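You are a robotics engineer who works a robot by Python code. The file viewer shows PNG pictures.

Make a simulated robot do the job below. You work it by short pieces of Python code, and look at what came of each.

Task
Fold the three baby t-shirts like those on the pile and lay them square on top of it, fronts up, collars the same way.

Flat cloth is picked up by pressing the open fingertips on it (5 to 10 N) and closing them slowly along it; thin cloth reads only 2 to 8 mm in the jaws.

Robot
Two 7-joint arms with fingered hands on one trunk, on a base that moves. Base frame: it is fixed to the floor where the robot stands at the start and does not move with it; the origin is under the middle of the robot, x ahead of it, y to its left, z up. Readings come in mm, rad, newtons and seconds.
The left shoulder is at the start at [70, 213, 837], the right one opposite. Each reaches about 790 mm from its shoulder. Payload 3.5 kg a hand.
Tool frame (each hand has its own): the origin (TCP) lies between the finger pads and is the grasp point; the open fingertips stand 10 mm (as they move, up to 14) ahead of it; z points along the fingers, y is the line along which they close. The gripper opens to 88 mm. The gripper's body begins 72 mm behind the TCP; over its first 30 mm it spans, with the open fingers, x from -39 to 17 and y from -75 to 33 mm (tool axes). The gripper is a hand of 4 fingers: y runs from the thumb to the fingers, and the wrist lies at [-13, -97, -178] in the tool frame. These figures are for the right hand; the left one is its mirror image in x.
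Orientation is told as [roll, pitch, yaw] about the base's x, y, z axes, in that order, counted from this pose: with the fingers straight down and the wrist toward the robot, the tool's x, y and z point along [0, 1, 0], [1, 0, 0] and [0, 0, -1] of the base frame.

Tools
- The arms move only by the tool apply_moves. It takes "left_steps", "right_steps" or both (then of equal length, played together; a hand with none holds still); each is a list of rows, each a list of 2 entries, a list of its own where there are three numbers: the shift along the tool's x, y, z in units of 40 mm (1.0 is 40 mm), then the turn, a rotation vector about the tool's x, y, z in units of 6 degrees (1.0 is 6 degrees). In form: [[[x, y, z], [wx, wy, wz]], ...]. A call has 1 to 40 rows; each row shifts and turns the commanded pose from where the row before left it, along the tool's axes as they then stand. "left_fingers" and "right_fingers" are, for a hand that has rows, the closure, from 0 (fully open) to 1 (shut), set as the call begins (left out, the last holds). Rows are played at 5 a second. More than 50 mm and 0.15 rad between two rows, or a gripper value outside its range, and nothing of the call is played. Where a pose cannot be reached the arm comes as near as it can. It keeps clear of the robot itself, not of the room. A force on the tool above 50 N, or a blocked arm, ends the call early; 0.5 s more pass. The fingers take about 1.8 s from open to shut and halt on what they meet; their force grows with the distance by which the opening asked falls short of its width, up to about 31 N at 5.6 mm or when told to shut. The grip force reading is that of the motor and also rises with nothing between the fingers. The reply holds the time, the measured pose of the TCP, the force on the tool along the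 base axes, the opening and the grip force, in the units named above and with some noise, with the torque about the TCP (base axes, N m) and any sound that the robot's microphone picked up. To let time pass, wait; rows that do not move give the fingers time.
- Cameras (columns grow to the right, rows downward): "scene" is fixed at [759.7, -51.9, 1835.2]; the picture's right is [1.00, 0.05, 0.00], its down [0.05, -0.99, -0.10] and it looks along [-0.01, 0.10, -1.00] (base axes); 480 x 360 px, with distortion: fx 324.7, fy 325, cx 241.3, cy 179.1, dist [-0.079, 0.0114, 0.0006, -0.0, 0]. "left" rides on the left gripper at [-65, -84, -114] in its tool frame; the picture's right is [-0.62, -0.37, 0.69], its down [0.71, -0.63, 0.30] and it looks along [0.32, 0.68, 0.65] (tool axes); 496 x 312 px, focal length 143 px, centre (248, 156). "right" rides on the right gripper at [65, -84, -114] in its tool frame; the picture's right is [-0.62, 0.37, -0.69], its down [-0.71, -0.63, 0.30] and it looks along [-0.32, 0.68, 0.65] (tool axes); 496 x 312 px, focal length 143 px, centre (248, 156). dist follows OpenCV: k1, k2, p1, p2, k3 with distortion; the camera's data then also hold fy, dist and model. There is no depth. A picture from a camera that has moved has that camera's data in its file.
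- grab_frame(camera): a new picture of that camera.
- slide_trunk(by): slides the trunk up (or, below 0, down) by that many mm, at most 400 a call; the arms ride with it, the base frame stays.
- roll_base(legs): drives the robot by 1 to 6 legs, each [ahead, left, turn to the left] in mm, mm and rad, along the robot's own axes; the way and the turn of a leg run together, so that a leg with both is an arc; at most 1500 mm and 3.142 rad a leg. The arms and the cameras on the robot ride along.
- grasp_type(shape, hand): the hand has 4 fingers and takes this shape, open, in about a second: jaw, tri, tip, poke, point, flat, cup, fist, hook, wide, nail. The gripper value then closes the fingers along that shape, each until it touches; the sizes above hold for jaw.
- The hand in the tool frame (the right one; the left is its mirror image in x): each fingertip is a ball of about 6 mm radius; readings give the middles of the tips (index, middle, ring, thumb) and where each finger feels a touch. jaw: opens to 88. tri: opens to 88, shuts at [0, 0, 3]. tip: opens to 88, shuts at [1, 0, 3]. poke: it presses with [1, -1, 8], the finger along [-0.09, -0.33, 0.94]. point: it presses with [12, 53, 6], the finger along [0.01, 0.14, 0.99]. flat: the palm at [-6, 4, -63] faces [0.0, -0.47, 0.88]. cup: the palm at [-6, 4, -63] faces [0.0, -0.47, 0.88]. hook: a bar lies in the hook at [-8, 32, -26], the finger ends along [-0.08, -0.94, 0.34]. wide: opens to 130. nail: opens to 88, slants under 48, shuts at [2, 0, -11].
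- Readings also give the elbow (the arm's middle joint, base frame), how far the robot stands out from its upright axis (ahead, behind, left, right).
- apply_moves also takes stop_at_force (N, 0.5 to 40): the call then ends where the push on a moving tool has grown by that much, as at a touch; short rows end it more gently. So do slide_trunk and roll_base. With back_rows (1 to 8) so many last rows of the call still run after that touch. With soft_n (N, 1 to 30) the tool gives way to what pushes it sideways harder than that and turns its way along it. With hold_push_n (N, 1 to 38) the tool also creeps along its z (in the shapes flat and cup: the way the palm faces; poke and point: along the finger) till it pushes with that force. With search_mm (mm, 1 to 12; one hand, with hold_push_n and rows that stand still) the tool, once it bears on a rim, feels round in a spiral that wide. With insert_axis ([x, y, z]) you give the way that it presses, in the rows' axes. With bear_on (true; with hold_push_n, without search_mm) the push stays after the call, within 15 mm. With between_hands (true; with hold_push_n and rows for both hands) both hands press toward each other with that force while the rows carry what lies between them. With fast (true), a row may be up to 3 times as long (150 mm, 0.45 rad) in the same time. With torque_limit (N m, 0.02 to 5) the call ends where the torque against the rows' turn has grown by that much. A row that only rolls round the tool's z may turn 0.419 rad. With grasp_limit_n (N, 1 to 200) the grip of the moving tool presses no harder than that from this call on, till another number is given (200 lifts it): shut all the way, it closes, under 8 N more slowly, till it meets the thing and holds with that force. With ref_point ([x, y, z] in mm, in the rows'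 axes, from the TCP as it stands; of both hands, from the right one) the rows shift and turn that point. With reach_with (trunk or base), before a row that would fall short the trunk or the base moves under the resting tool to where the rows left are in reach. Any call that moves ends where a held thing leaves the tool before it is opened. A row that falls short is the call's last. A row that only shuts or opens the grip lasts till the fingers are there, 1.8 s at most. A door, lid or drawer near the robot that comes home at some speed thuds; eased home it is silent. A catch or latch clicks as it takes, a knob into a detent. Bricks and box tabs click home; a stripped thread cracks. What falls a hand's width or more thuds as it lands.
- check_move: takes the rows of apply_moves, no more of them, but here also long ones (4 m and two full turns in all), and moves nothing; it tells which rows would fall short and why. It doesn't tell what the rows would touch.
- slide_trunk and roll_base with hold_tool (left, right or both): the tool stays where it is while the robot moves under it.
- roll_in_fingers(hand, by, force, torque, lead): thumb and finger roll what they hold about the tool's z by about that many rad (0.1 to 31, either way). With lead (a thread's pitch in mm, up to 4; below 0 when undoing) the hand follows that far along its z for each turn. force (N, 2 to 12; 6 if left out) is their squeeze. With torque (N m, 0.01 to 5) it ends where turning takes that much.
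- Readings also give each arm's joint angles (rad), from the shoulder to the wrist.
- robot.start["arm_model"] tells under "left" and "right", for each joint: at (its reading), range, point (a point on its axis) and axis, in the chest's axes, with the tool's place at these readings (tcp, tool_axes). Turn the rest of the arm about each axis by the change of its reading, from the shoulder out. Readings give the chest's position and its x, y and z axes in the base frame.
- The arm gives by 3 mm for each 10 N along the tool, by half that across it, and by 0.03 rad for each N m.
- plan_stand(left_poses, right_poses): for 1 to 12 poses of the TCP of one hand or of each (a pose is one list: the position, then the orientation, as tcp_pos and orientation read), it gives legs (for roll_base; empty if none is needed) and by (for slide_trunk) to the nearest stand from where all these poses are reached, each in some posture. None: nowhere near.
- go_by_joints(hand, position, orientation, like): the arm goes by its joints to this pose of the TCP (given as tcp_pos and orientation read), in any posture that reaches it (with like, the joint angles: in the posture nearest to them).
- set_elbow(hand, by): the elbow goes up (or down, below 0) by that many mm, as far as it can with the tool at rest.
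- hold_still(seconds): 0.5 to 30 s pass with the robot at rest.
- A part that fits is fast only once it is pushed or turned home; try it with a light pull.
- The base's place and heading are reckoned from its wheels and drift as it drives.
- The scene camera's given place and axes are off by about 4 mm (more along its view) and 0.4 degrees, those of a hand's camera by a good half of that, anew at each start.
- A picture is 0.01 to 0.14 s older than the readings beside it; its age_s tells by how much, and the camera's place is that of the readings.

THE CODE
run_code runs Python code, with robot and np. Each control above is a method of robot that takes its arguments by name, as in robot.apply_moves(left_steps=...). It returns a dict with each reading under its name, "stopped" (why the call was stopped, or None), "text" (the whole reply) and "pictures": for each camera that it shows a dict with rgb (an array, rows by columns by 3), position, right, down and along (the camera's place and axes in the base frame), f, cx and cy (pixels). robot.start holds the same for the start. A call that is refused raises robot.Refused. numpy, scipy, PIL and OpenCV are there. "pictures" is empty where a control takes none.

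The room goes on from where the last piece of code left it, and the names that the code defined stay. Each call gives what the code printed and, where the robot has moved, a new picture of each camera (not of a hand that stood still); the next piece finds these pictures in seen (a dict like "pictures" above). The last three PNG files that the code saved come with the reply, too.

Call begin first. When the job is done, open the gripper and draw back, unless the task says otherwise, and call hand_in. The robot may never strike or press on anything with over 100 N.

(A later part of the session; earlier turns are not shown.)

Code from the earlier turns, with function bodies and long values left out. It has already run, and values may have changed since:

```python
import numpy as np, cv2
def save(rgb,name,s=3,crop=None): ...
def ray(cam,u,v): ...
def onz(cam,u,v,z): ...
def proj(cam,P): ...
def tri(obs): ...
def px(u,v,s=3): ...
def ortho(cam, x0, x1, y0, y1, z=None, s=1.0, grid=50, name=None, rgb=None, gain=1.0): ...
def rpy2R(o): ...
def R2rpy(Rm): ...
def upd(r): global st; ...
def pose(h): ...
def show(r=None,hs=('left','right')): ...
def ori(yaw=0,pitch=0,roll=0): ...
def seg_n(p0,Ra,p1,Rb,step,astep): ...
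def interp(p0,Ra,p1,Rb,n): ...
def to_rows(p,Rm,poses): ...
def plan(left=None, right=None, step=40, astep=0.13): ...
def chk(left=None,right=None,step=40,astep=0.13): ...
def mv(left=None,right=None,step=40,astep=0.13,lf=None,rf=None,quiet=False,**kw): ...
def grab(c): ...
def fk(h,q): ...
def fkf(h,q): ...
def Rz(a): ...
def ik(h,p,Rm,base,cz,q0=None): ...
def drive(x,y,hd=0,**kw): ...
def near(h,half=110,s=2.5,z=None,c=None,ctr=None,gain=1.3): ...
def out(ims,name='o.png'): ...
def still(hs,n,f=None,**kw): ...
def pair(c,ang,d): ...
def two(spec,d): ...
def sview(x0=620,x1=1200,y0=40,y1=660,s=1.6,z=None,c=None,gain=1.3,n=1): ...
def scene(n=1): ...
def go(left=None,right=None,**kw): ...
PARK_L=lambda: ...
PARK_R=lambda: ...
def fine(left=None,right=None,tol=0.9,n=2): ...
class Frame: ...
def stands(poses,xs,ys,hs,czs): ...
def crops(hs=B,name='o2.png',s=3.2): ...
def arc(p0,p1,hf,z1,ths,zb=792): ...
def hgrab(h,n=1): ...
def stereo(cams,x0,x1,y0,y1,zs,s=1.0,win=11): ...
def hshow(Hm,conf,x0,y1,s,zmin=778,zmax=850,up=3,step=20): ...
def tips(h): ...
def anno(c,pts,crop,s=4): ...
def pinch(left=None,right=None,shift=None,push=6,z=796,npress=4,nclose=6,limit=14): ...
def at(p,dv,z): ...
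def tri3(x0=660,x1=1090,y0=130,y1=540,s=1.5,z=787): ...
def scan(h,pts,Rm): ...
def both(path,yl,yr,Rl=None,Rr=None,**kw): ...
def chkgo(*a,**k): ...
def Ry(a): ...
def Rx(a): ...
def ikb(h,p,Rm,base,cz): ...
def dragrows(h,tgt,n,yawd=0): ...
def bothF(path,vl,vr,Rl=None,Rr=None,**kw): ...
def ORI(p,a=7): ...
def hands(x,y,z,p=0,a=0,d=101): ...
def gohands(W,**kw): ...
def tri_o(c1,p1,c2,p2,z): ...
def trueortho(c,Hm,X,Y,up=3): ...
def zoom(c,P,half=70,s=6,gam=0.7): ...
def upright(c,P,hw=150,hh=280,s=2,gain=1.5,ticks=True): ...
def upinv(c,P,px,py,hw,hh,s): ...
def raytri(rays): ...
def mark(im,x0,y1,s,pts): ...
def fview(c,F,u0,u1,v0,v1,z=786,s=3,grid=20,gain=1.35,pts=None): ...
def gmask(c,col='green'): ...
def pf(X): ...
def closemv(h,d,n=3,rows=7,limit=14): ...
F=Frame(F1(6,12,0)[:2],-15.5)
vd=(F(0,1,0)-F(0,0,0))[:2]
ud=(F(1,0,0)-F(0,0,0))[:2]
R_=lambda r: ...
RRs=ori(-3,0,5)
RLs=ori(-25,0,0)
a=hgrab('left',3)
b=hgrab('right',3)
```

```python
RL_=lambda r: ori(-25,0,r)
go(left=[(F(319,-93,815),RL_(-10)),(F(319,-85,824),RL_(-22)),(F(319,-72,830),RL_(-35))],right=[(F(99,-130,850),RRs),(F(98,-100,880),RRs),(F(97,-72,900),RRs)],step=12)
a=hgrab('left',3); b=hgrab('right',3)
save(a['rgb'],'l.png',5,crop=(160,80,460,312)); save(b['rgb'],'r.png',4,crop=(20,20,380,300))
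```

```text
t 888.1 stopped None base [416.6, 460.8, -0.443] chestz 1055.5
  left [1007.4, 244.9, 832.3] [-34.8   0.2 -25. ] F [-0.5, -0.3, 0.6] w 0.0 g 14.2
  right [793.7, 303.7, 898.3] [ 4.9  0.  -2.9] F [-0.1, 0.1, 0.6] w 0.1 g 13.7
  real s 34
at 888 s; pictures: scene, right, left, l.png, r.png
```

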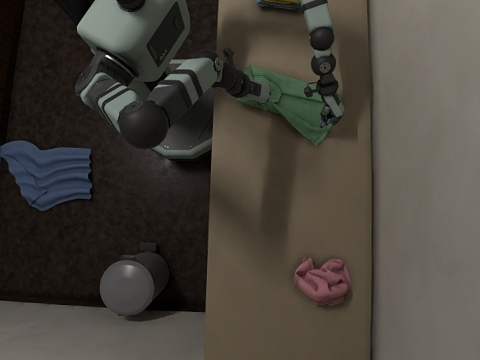

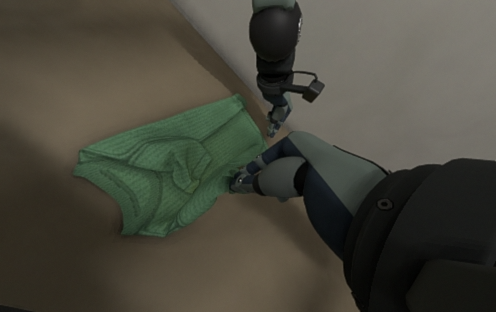

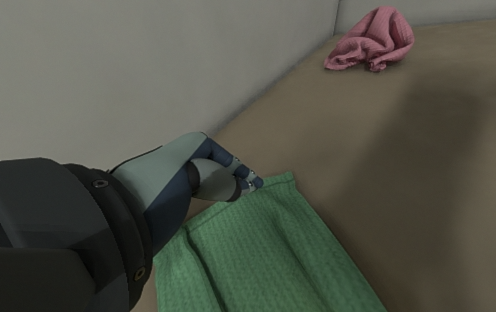

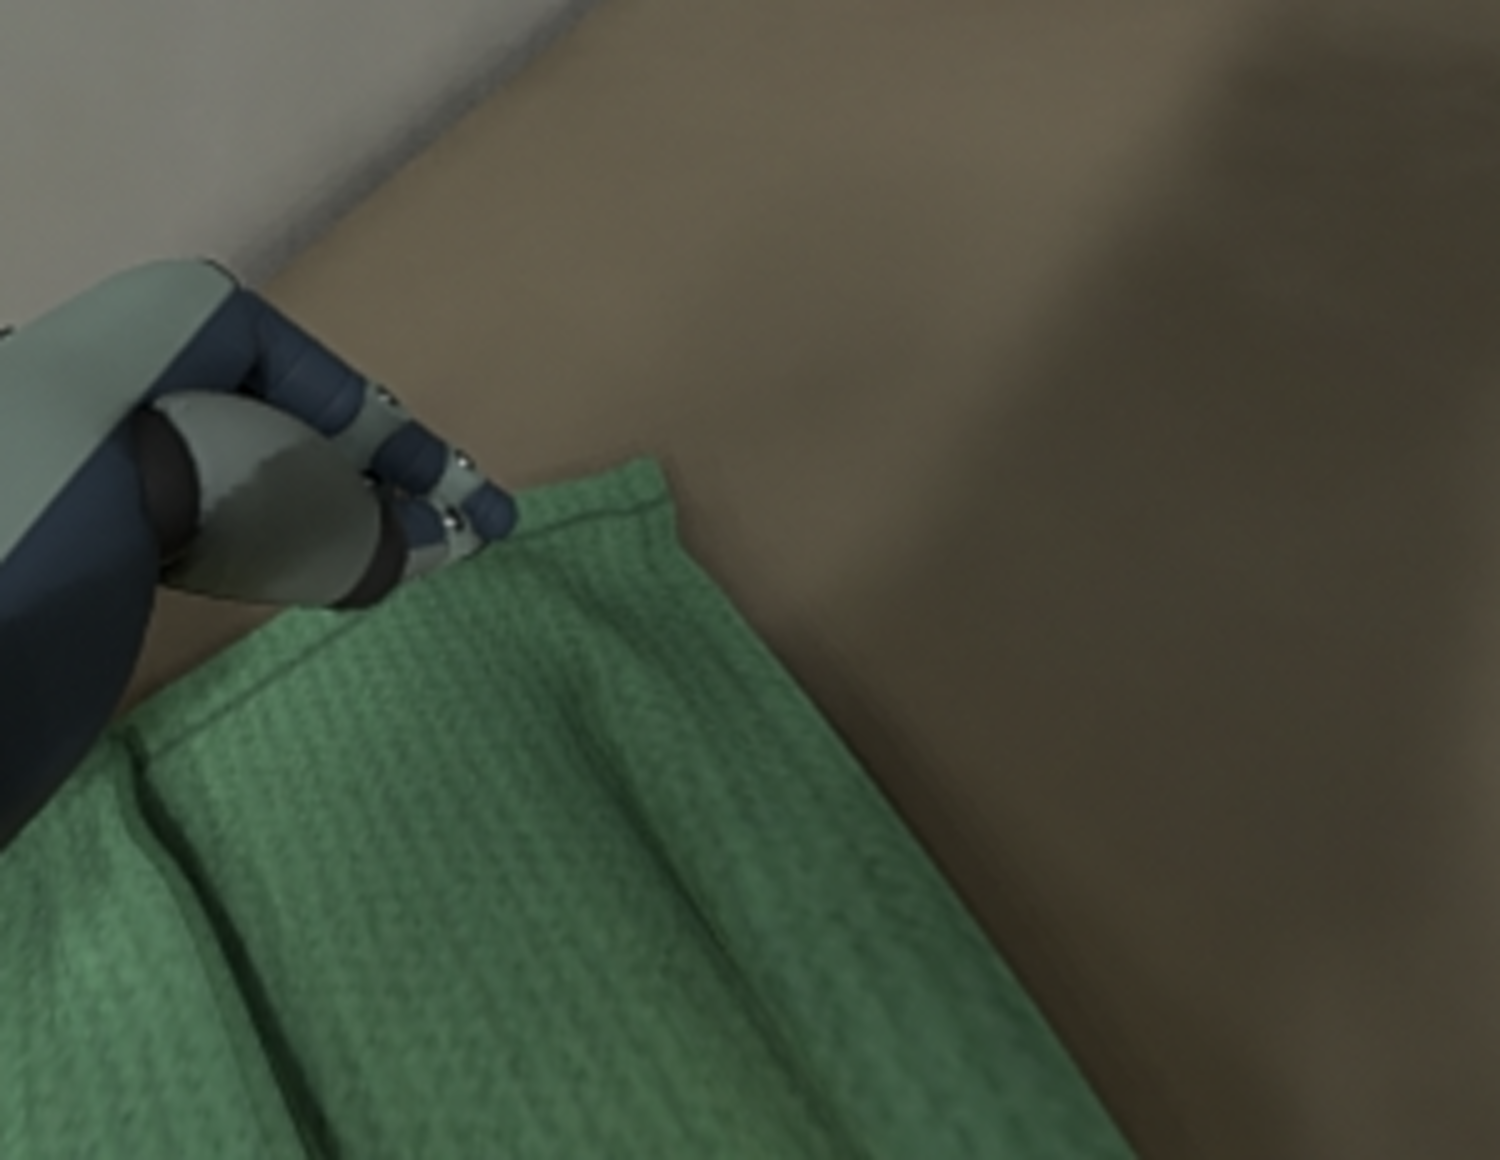

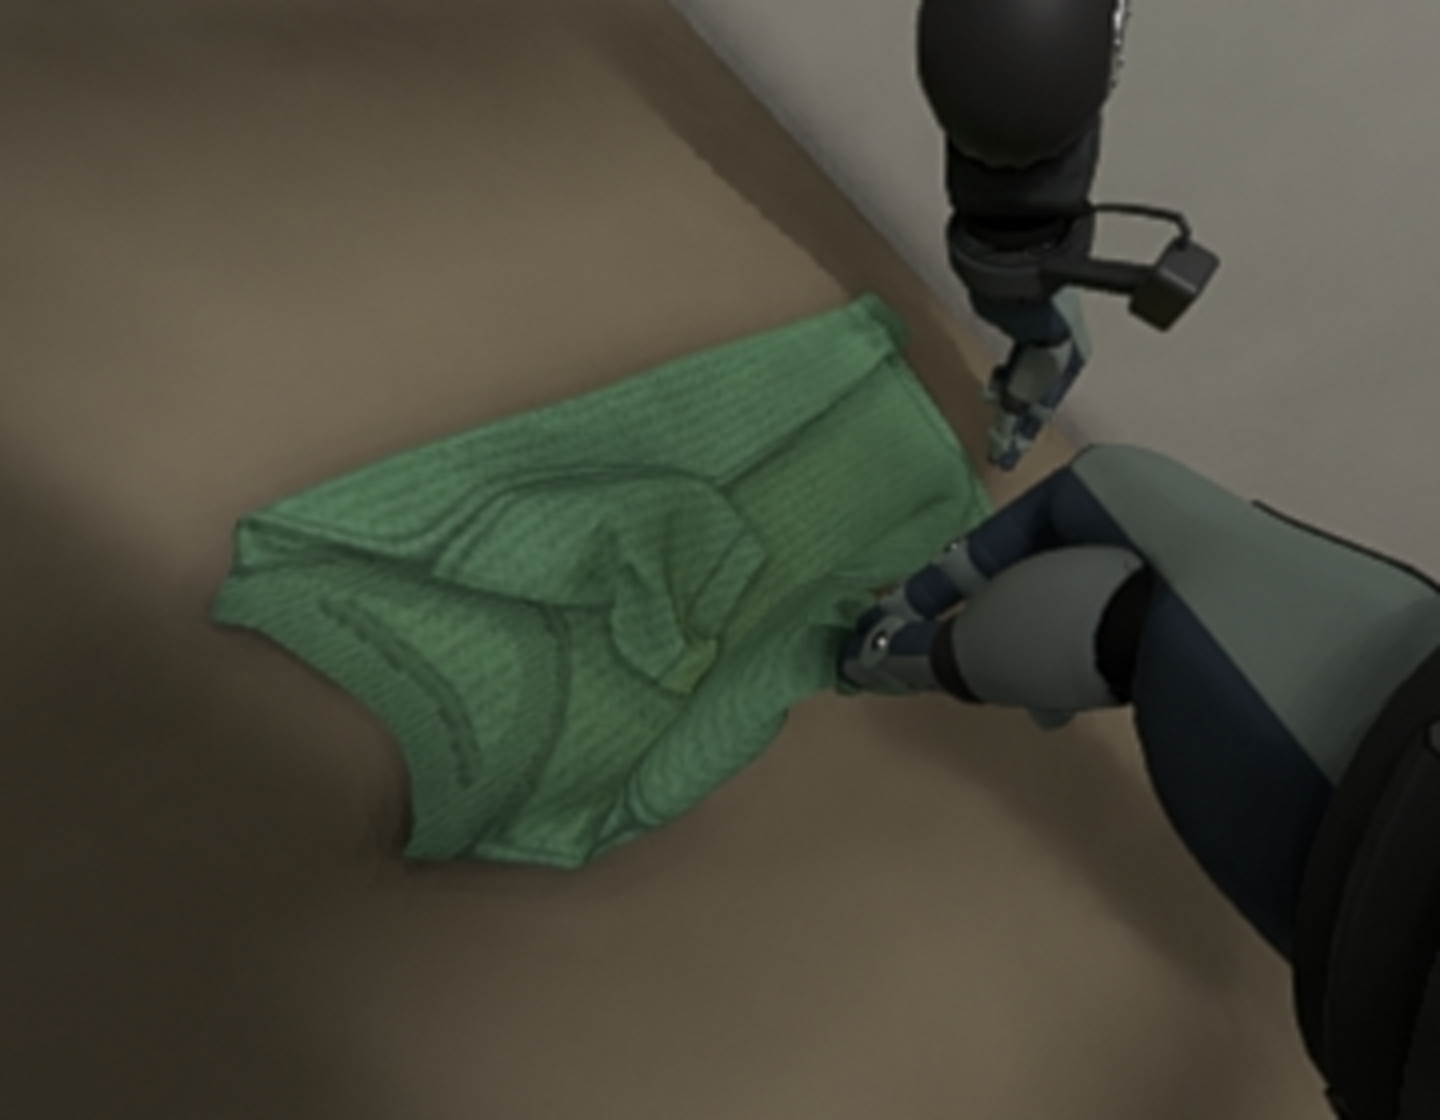

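```python
still(('left',),6,f=0.62)
Re=ori(-107,28,0)
go(left=[(F(315,-80,860),ori(-60,10,-15)),(F(280,-105,860),Re)])
a=hgrab('left',3); c=scene(3); b=hgrab('right',3)
out([fview(a,F,100,370,-180,40,s=3,z=786),fview(c,F,100,370,-180,40,s=3,z=786)])
save(a['rgb'],'l.png',4,crop=(160,0,496,312))
```

```text
t 896.3 stopped None base [416.6, 460.8, -0.444] chestz 1054.5
  left [962.9, 223.0, 860.2] [   0.2   28.  -106.9] F [0.3, 0.5, -0.7] w 31.9 g 0.1
  real s 26
at 896 s; pictures: scene, left, o.png, l.png
```

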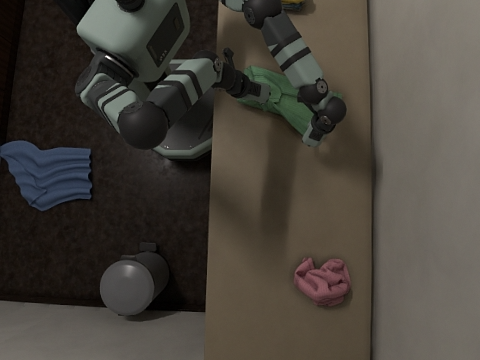

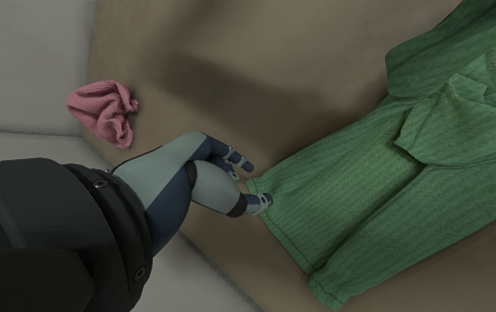

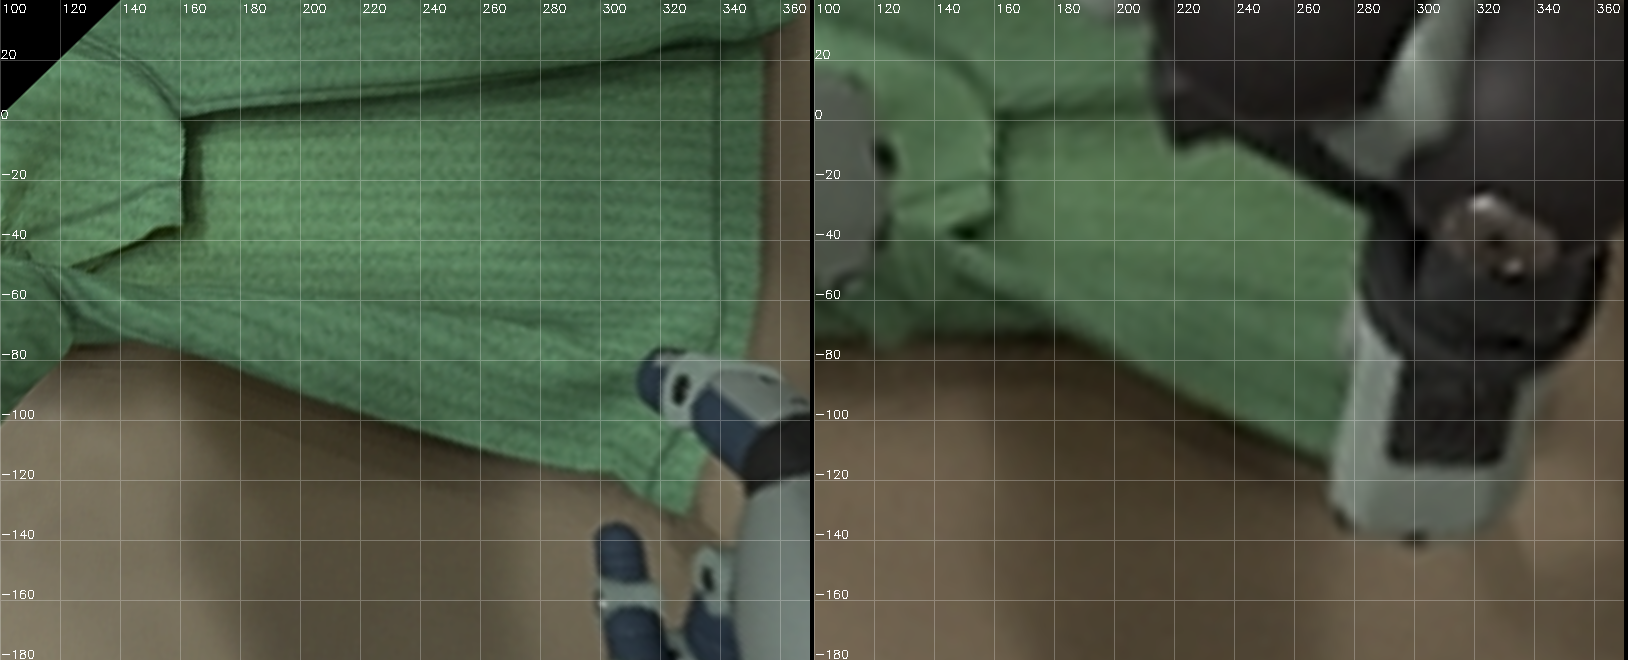

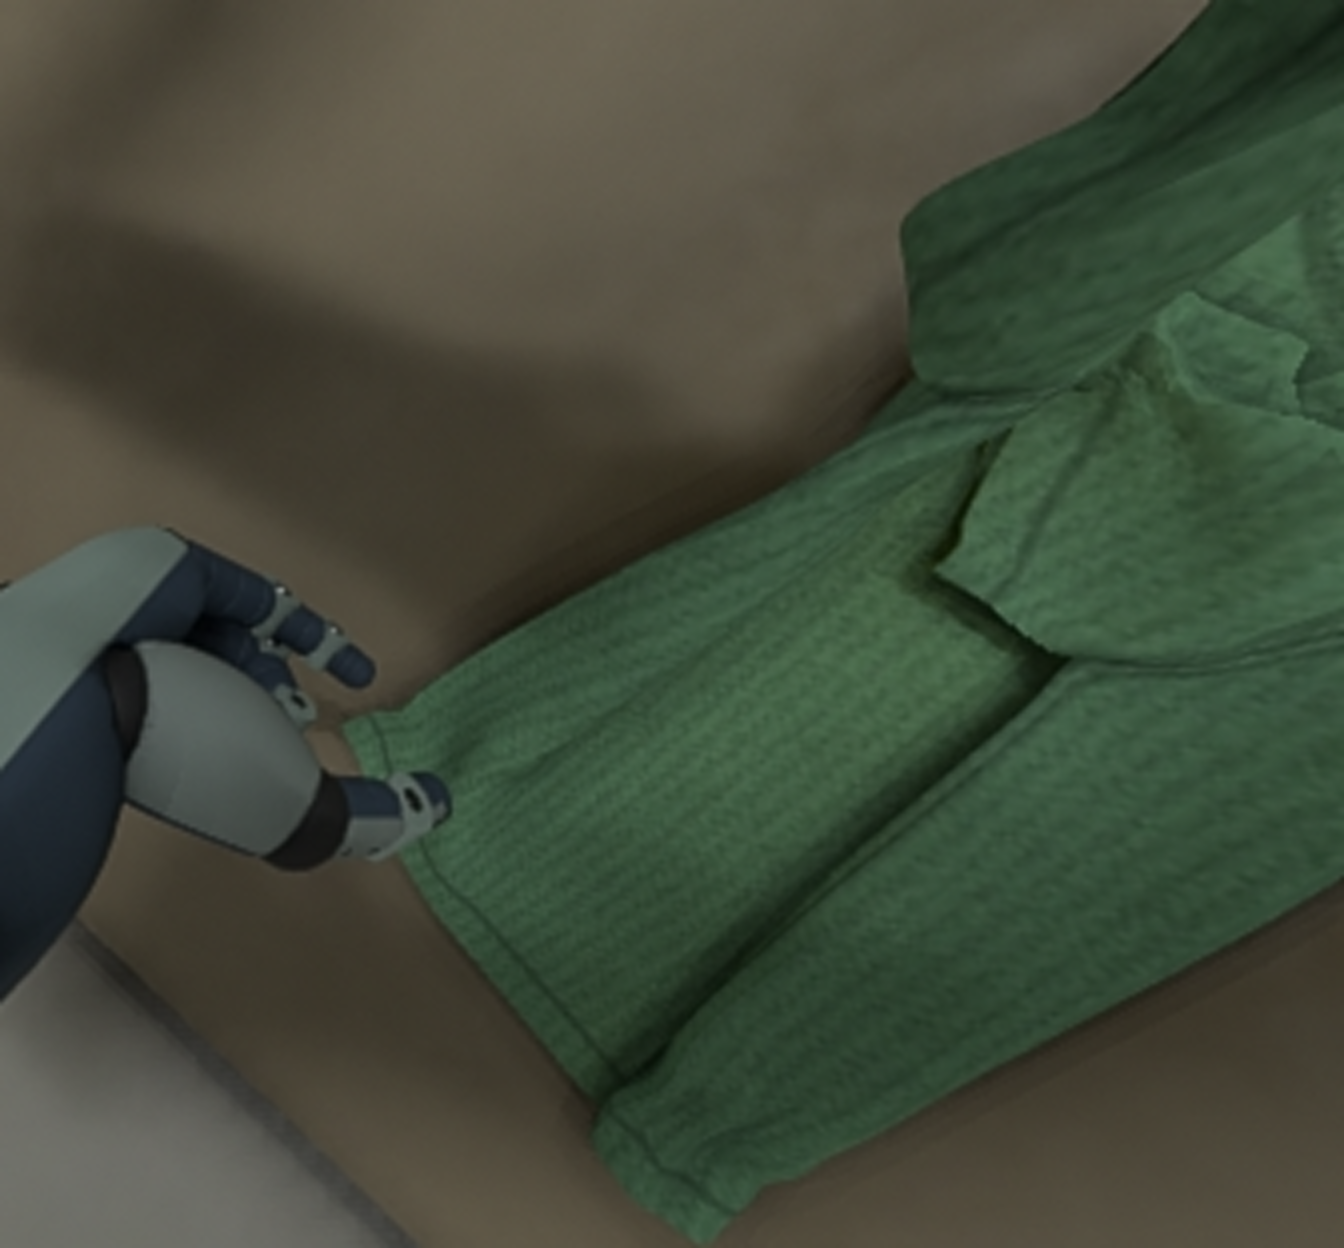

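```python
go(left=[(F(235,-112,830),Re),(F(232,-110,801),Re),(F(232,-74,800.5),Re)],step=14)
print([pf(np.array(q)) for q in tips('left')])
a0=hgrab('left',2)
go(left=[(F(270,-84,800.5),Re),(F(300,-90,800.5),Re)],step=10)
a=hgrab('left',2)
save(a0['rgb'],'l0.png',5,crop=(160,60,420,300)); save(a['rgb'],'l.png',5,crop=(160,60,420,300))
```

```text
t 898.8 stopped None base [416.6, 460.7, -0.444] chestz 1052.7
  left [921.4, 265.5, 800.1] [  -0.2   27.6 -107. ] F [0.0, -0.4, 3.0] w 32.5 g 0.1
  real s 28
[array([229.2, -93.4, 787.5]), array([230.7, -53.5, 809. ])]
t 901.2 stopped None base [416.6, 460.8, -0.444] chestz 1052.7
  left [986.8, 230.7, 800.1] [  -0.2   28.4 -107.1] F [-0.1, 0.1, 3.2] w 32.5 g 0.0
  real s 31
at 901 s; pictures: scene, left, l0.png, l.png
```

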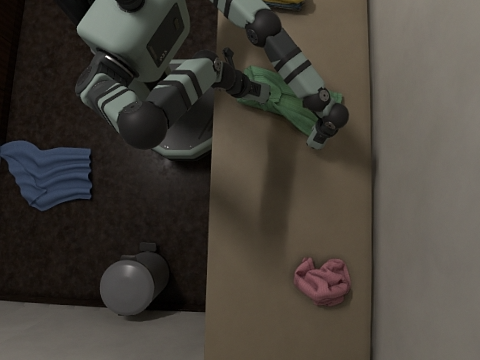

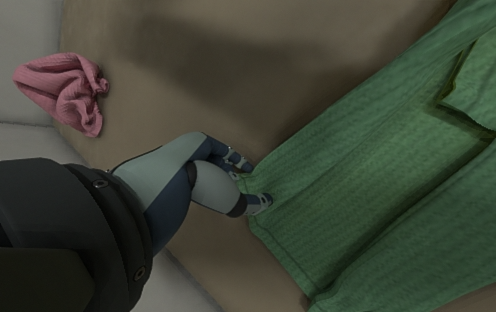

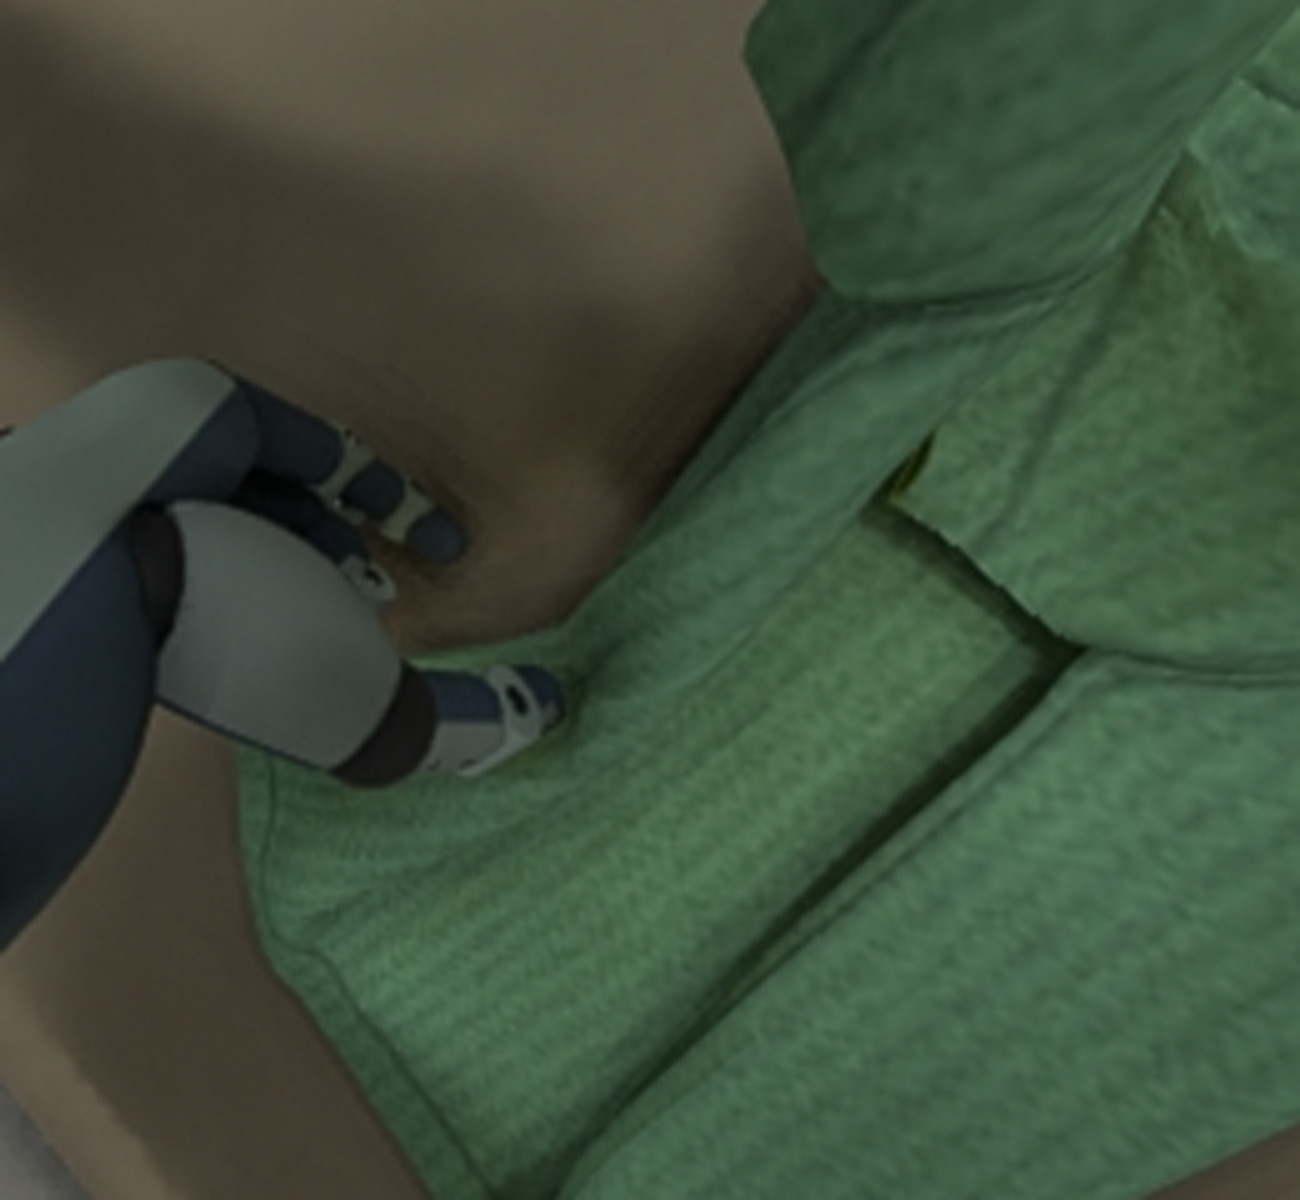

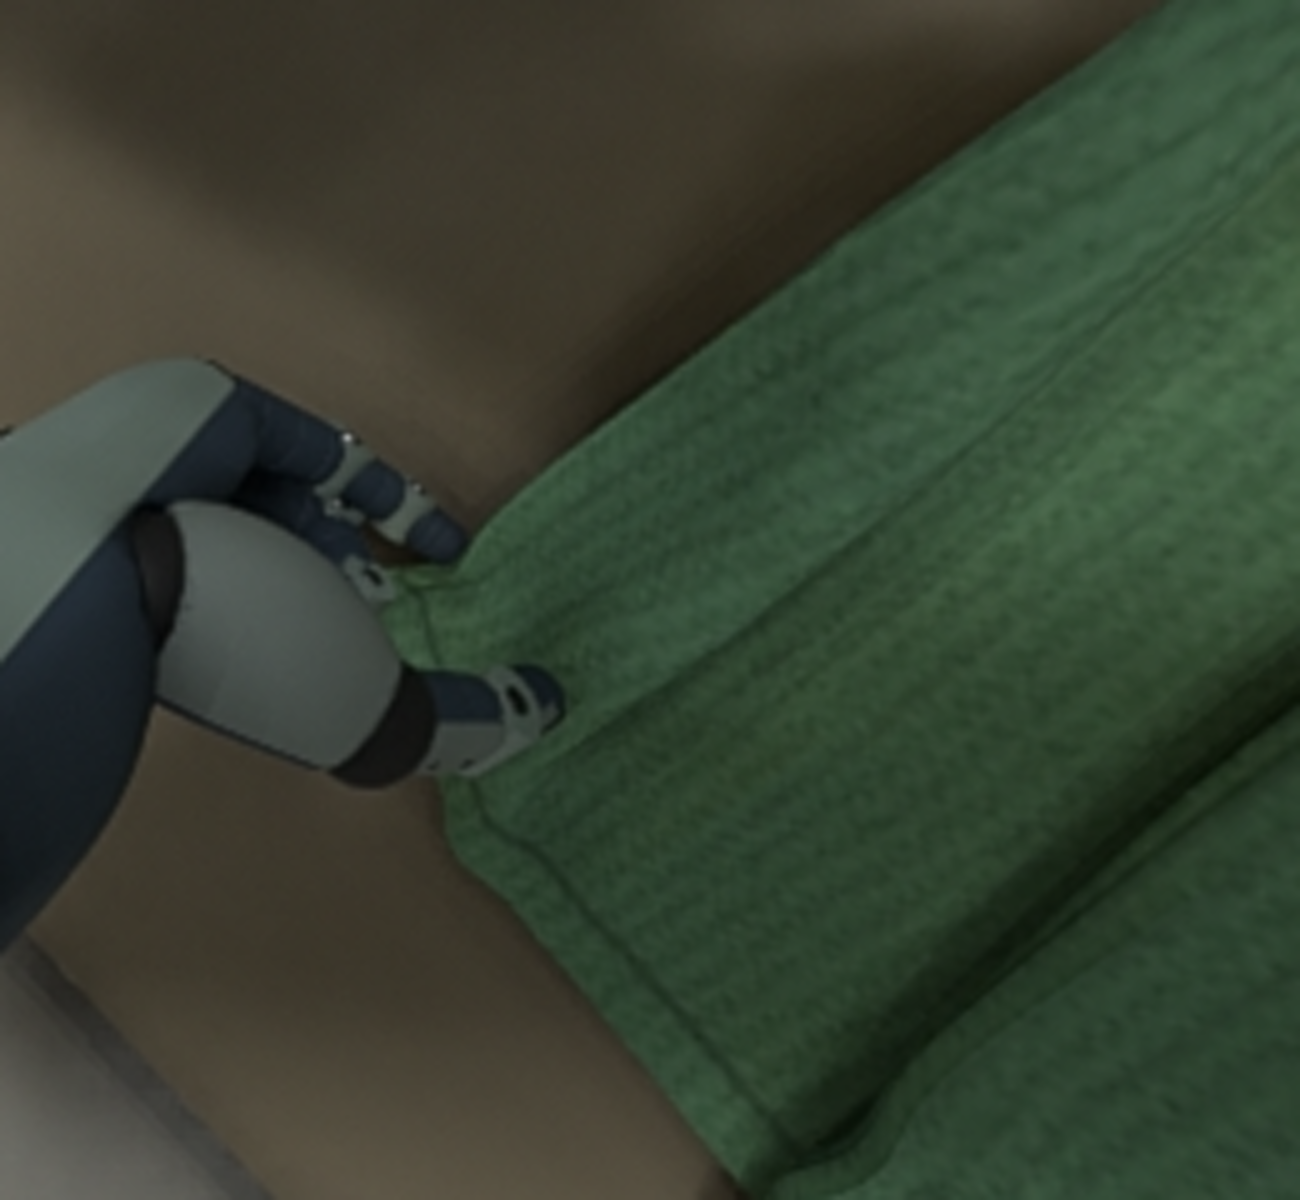

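```python
Re=ori(-107,40,0)
go(left=[(F(295,-110,806),ori(-107,34,0)),(F(258,-112,807),Re)],lf=0.56,step=14)
a0=hgrab('left',2)
go(left=[(F(258,-72,806.5),Re)],step=8)
print([pf(np.array(q)) for q in tips('left')])
a=hgrab('left',2)
save(a0['rgb'],'l0.png',5,crop=(160,60,420,300)); save(a['rgb'],'l.png',5,crop=(160,60,420,300))
```

```text
t 903.0 stopped None base [416.7, 460.8, -0.443] chestz 1054.5
  left [939.3, 224.5, 807.5] [   0.7   39.8 -106.5] F [-0.7, -0.4, 1.2] w 37.2 g 0.1
  real s 24
t 905.3 stopped None base [416.6, 460.8, -0.444] chestz 1055.9
  left [948.8, 263.0, 804.1] [  -0.2   39.9 -107.1] F [-0.2, -0.7, 1.1] w 37.0 g 0.1
  real s 30
[array([257.1, -85.1, 786. ]), array([257.7, -48. , 819.1])]
at 905 s; pictures: scene, left, l0.png, l.png
```

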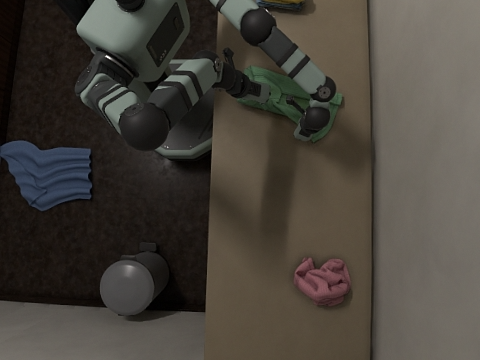

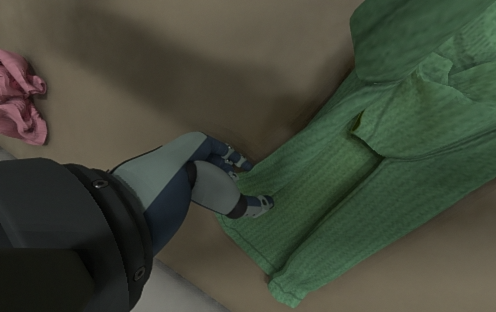

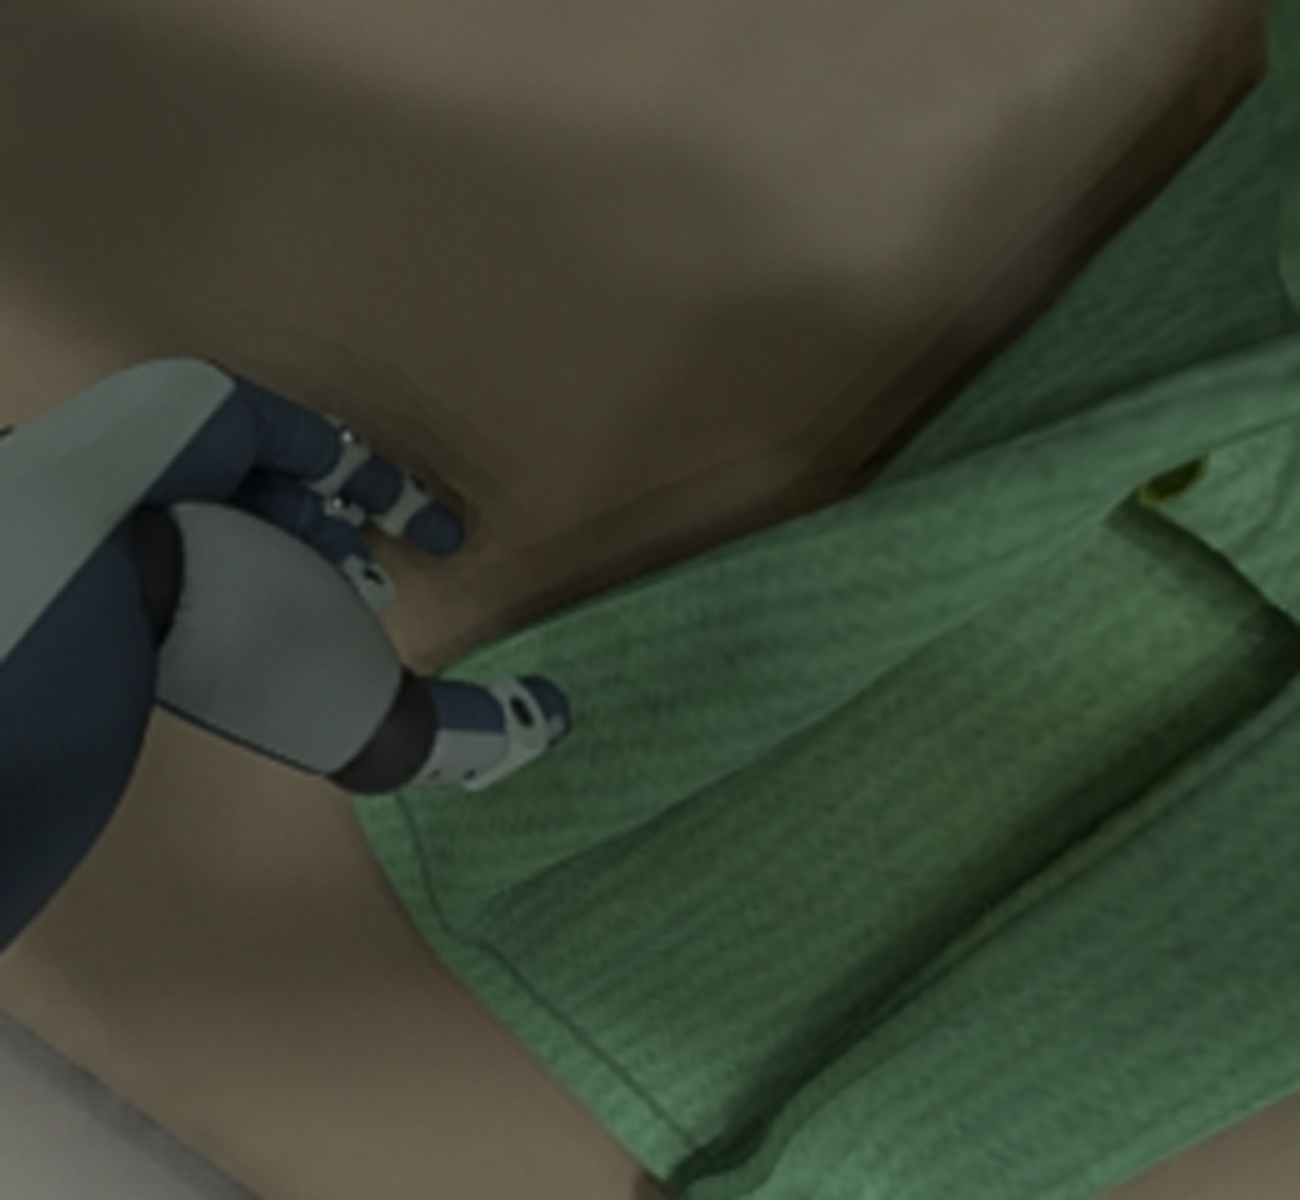

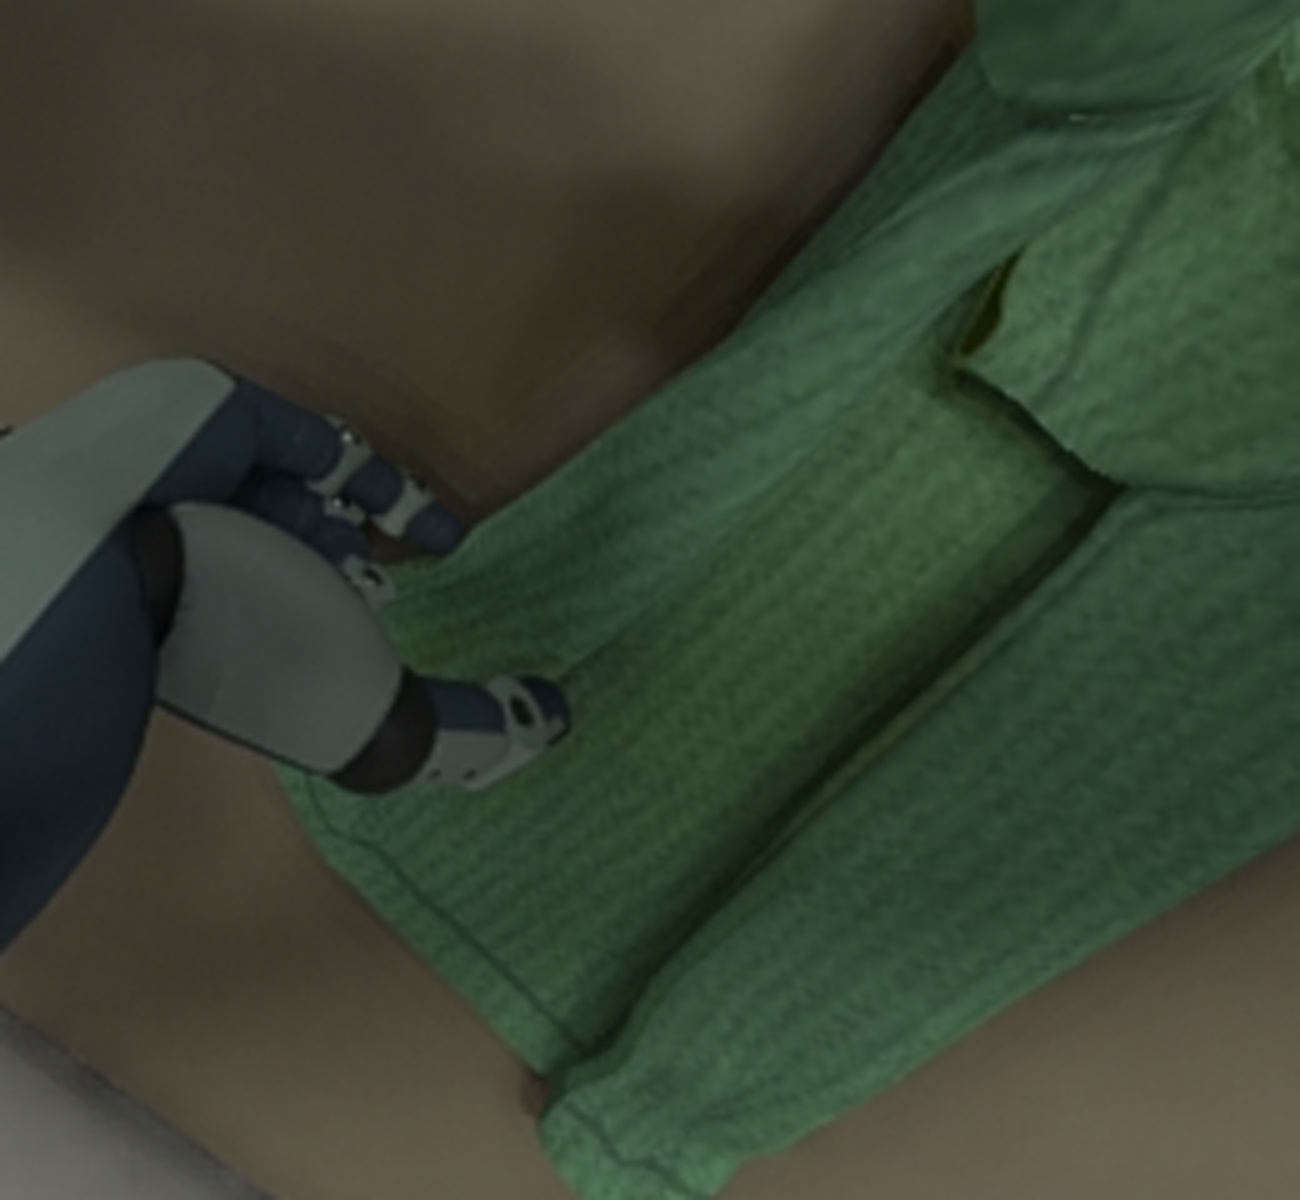

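```python
RLs=ori(-107,0,0)
go(left=[(F(258,-115,812),Re),(F(290,-112,850),ori(-107,20,0)),(F(322,-105,830),RLs)],right=[(F(98,-110,875),RRs),(F(99,-150,845),RRs),(F(100,-178,815),RRs)],lf=0.76,step=16)
a=hgrab('left',3); b=hgrab('right',3)
out([fview(a,F,200,380,-160,40,s=4,pts=tips('left')),fview(b,F,100,380,-160,40,s=4,pts=tips('left'))])
```

```text
t 908.7 stopped None base [416.6, 460.8, -0.444] chestz 1054.9
  left [1002.7, 211.0, 831.1] [ 0.000e+00  1.000e-01 -1.074e+02] F [-0.4, 0.0, -0.2] w 20.5 g 0.2
  right [770.1, 202.7, 814.9] [ 5.   0.  -2.9] F [0.9, -0.3, -0.4] w 0.1 g 14.0
  real s 44
at 909 s; pictures: scene, right, left, o.png
```

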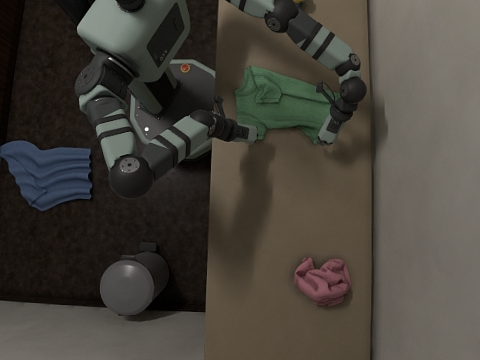

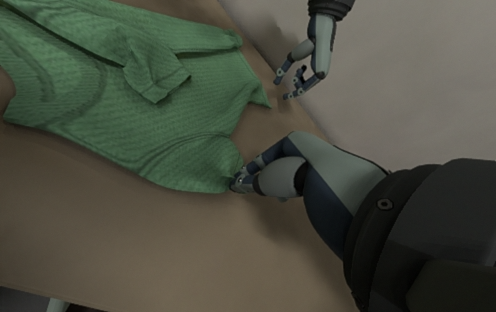

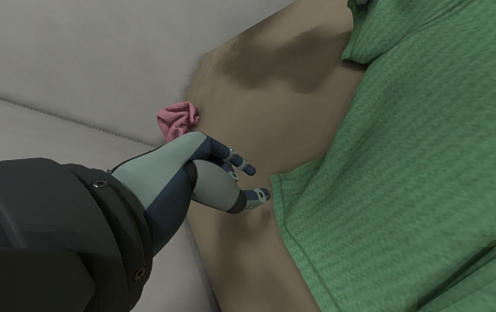

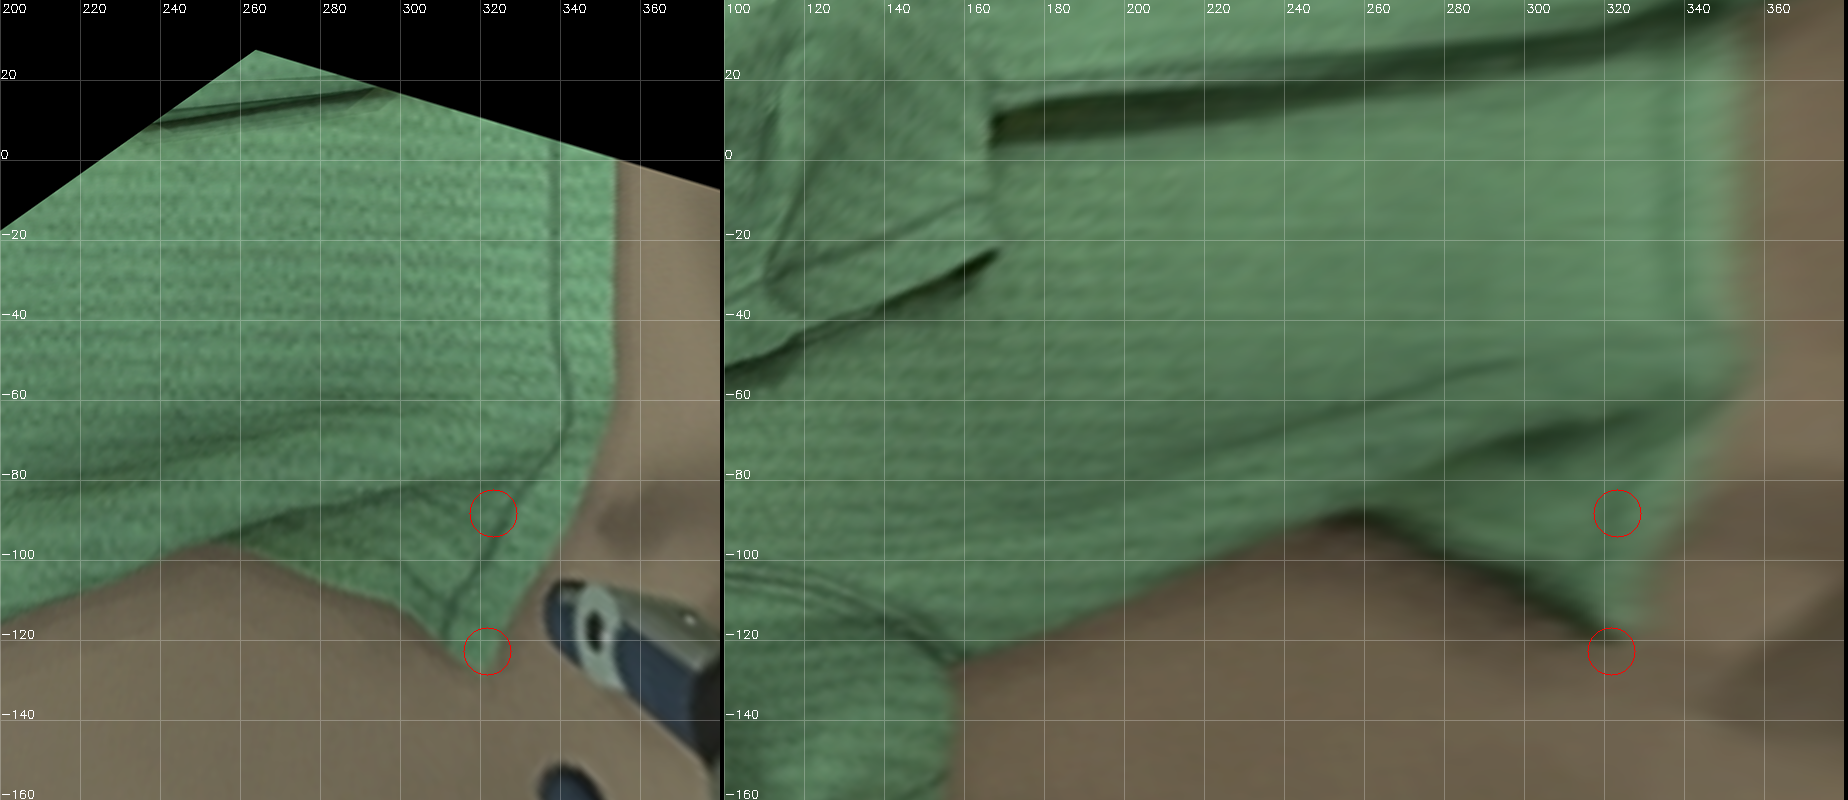

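```python
RLs=ori(-113,0,0)
go(left=[(F(314.5,-98,815),RLs)],lf=0.77,quiet=True)
pinch(left=(F(314.5,-98,0)[:2],RLs),shift={'left':5*vd},push=7,z=792.5,npress=5,nclose=7,limit=14)
print(pf(pose('left')[0]))
go(left=[(F(326,-97,806),ori(-107,0,0))],step=8)
a=hgrab('left',3); b=hgrab('right',3)
save(a['rgb'],'l.png',5,crop=(160,40,460,300)); save(b['rgb'],'r.png',8,crop=(180,20,340,160))
```

```text
t 912.0 stopped None base [416.7, 460.8, -0.443] chestz 1054.1
  left [996.5, 221.1, 788.9] [-1.000e-01 -1.000e-01 -1.133e+02] F [0.0, 0.9, 5.7] w 15.3 g 5.1
t 914.0 stopped None base [416.6, 460.8, -0.443] chestz 1054.2
  left [998.2, 226.6, 788.4] [   0.2   -0.3 -113.3] F [1.2, -0.5, 6.8] w 5.5 g 14.0
[[[-2.8, 3.9, 1.9], [4.2, -4.5, 0.6]]]
[314.2 -92.  788.4]
t 915.1 stopped None base [416.6, 460.8, -0.444] chestz 1054.4
  left [1008.5, 216.9, 801.8] [  -0.5    0.2 -107.1] F [0.0, -0.1, -0.7] w 4.7 g 13.7
  real s 25
at 915 s; pictures: scene, left, l.png, r.png
```

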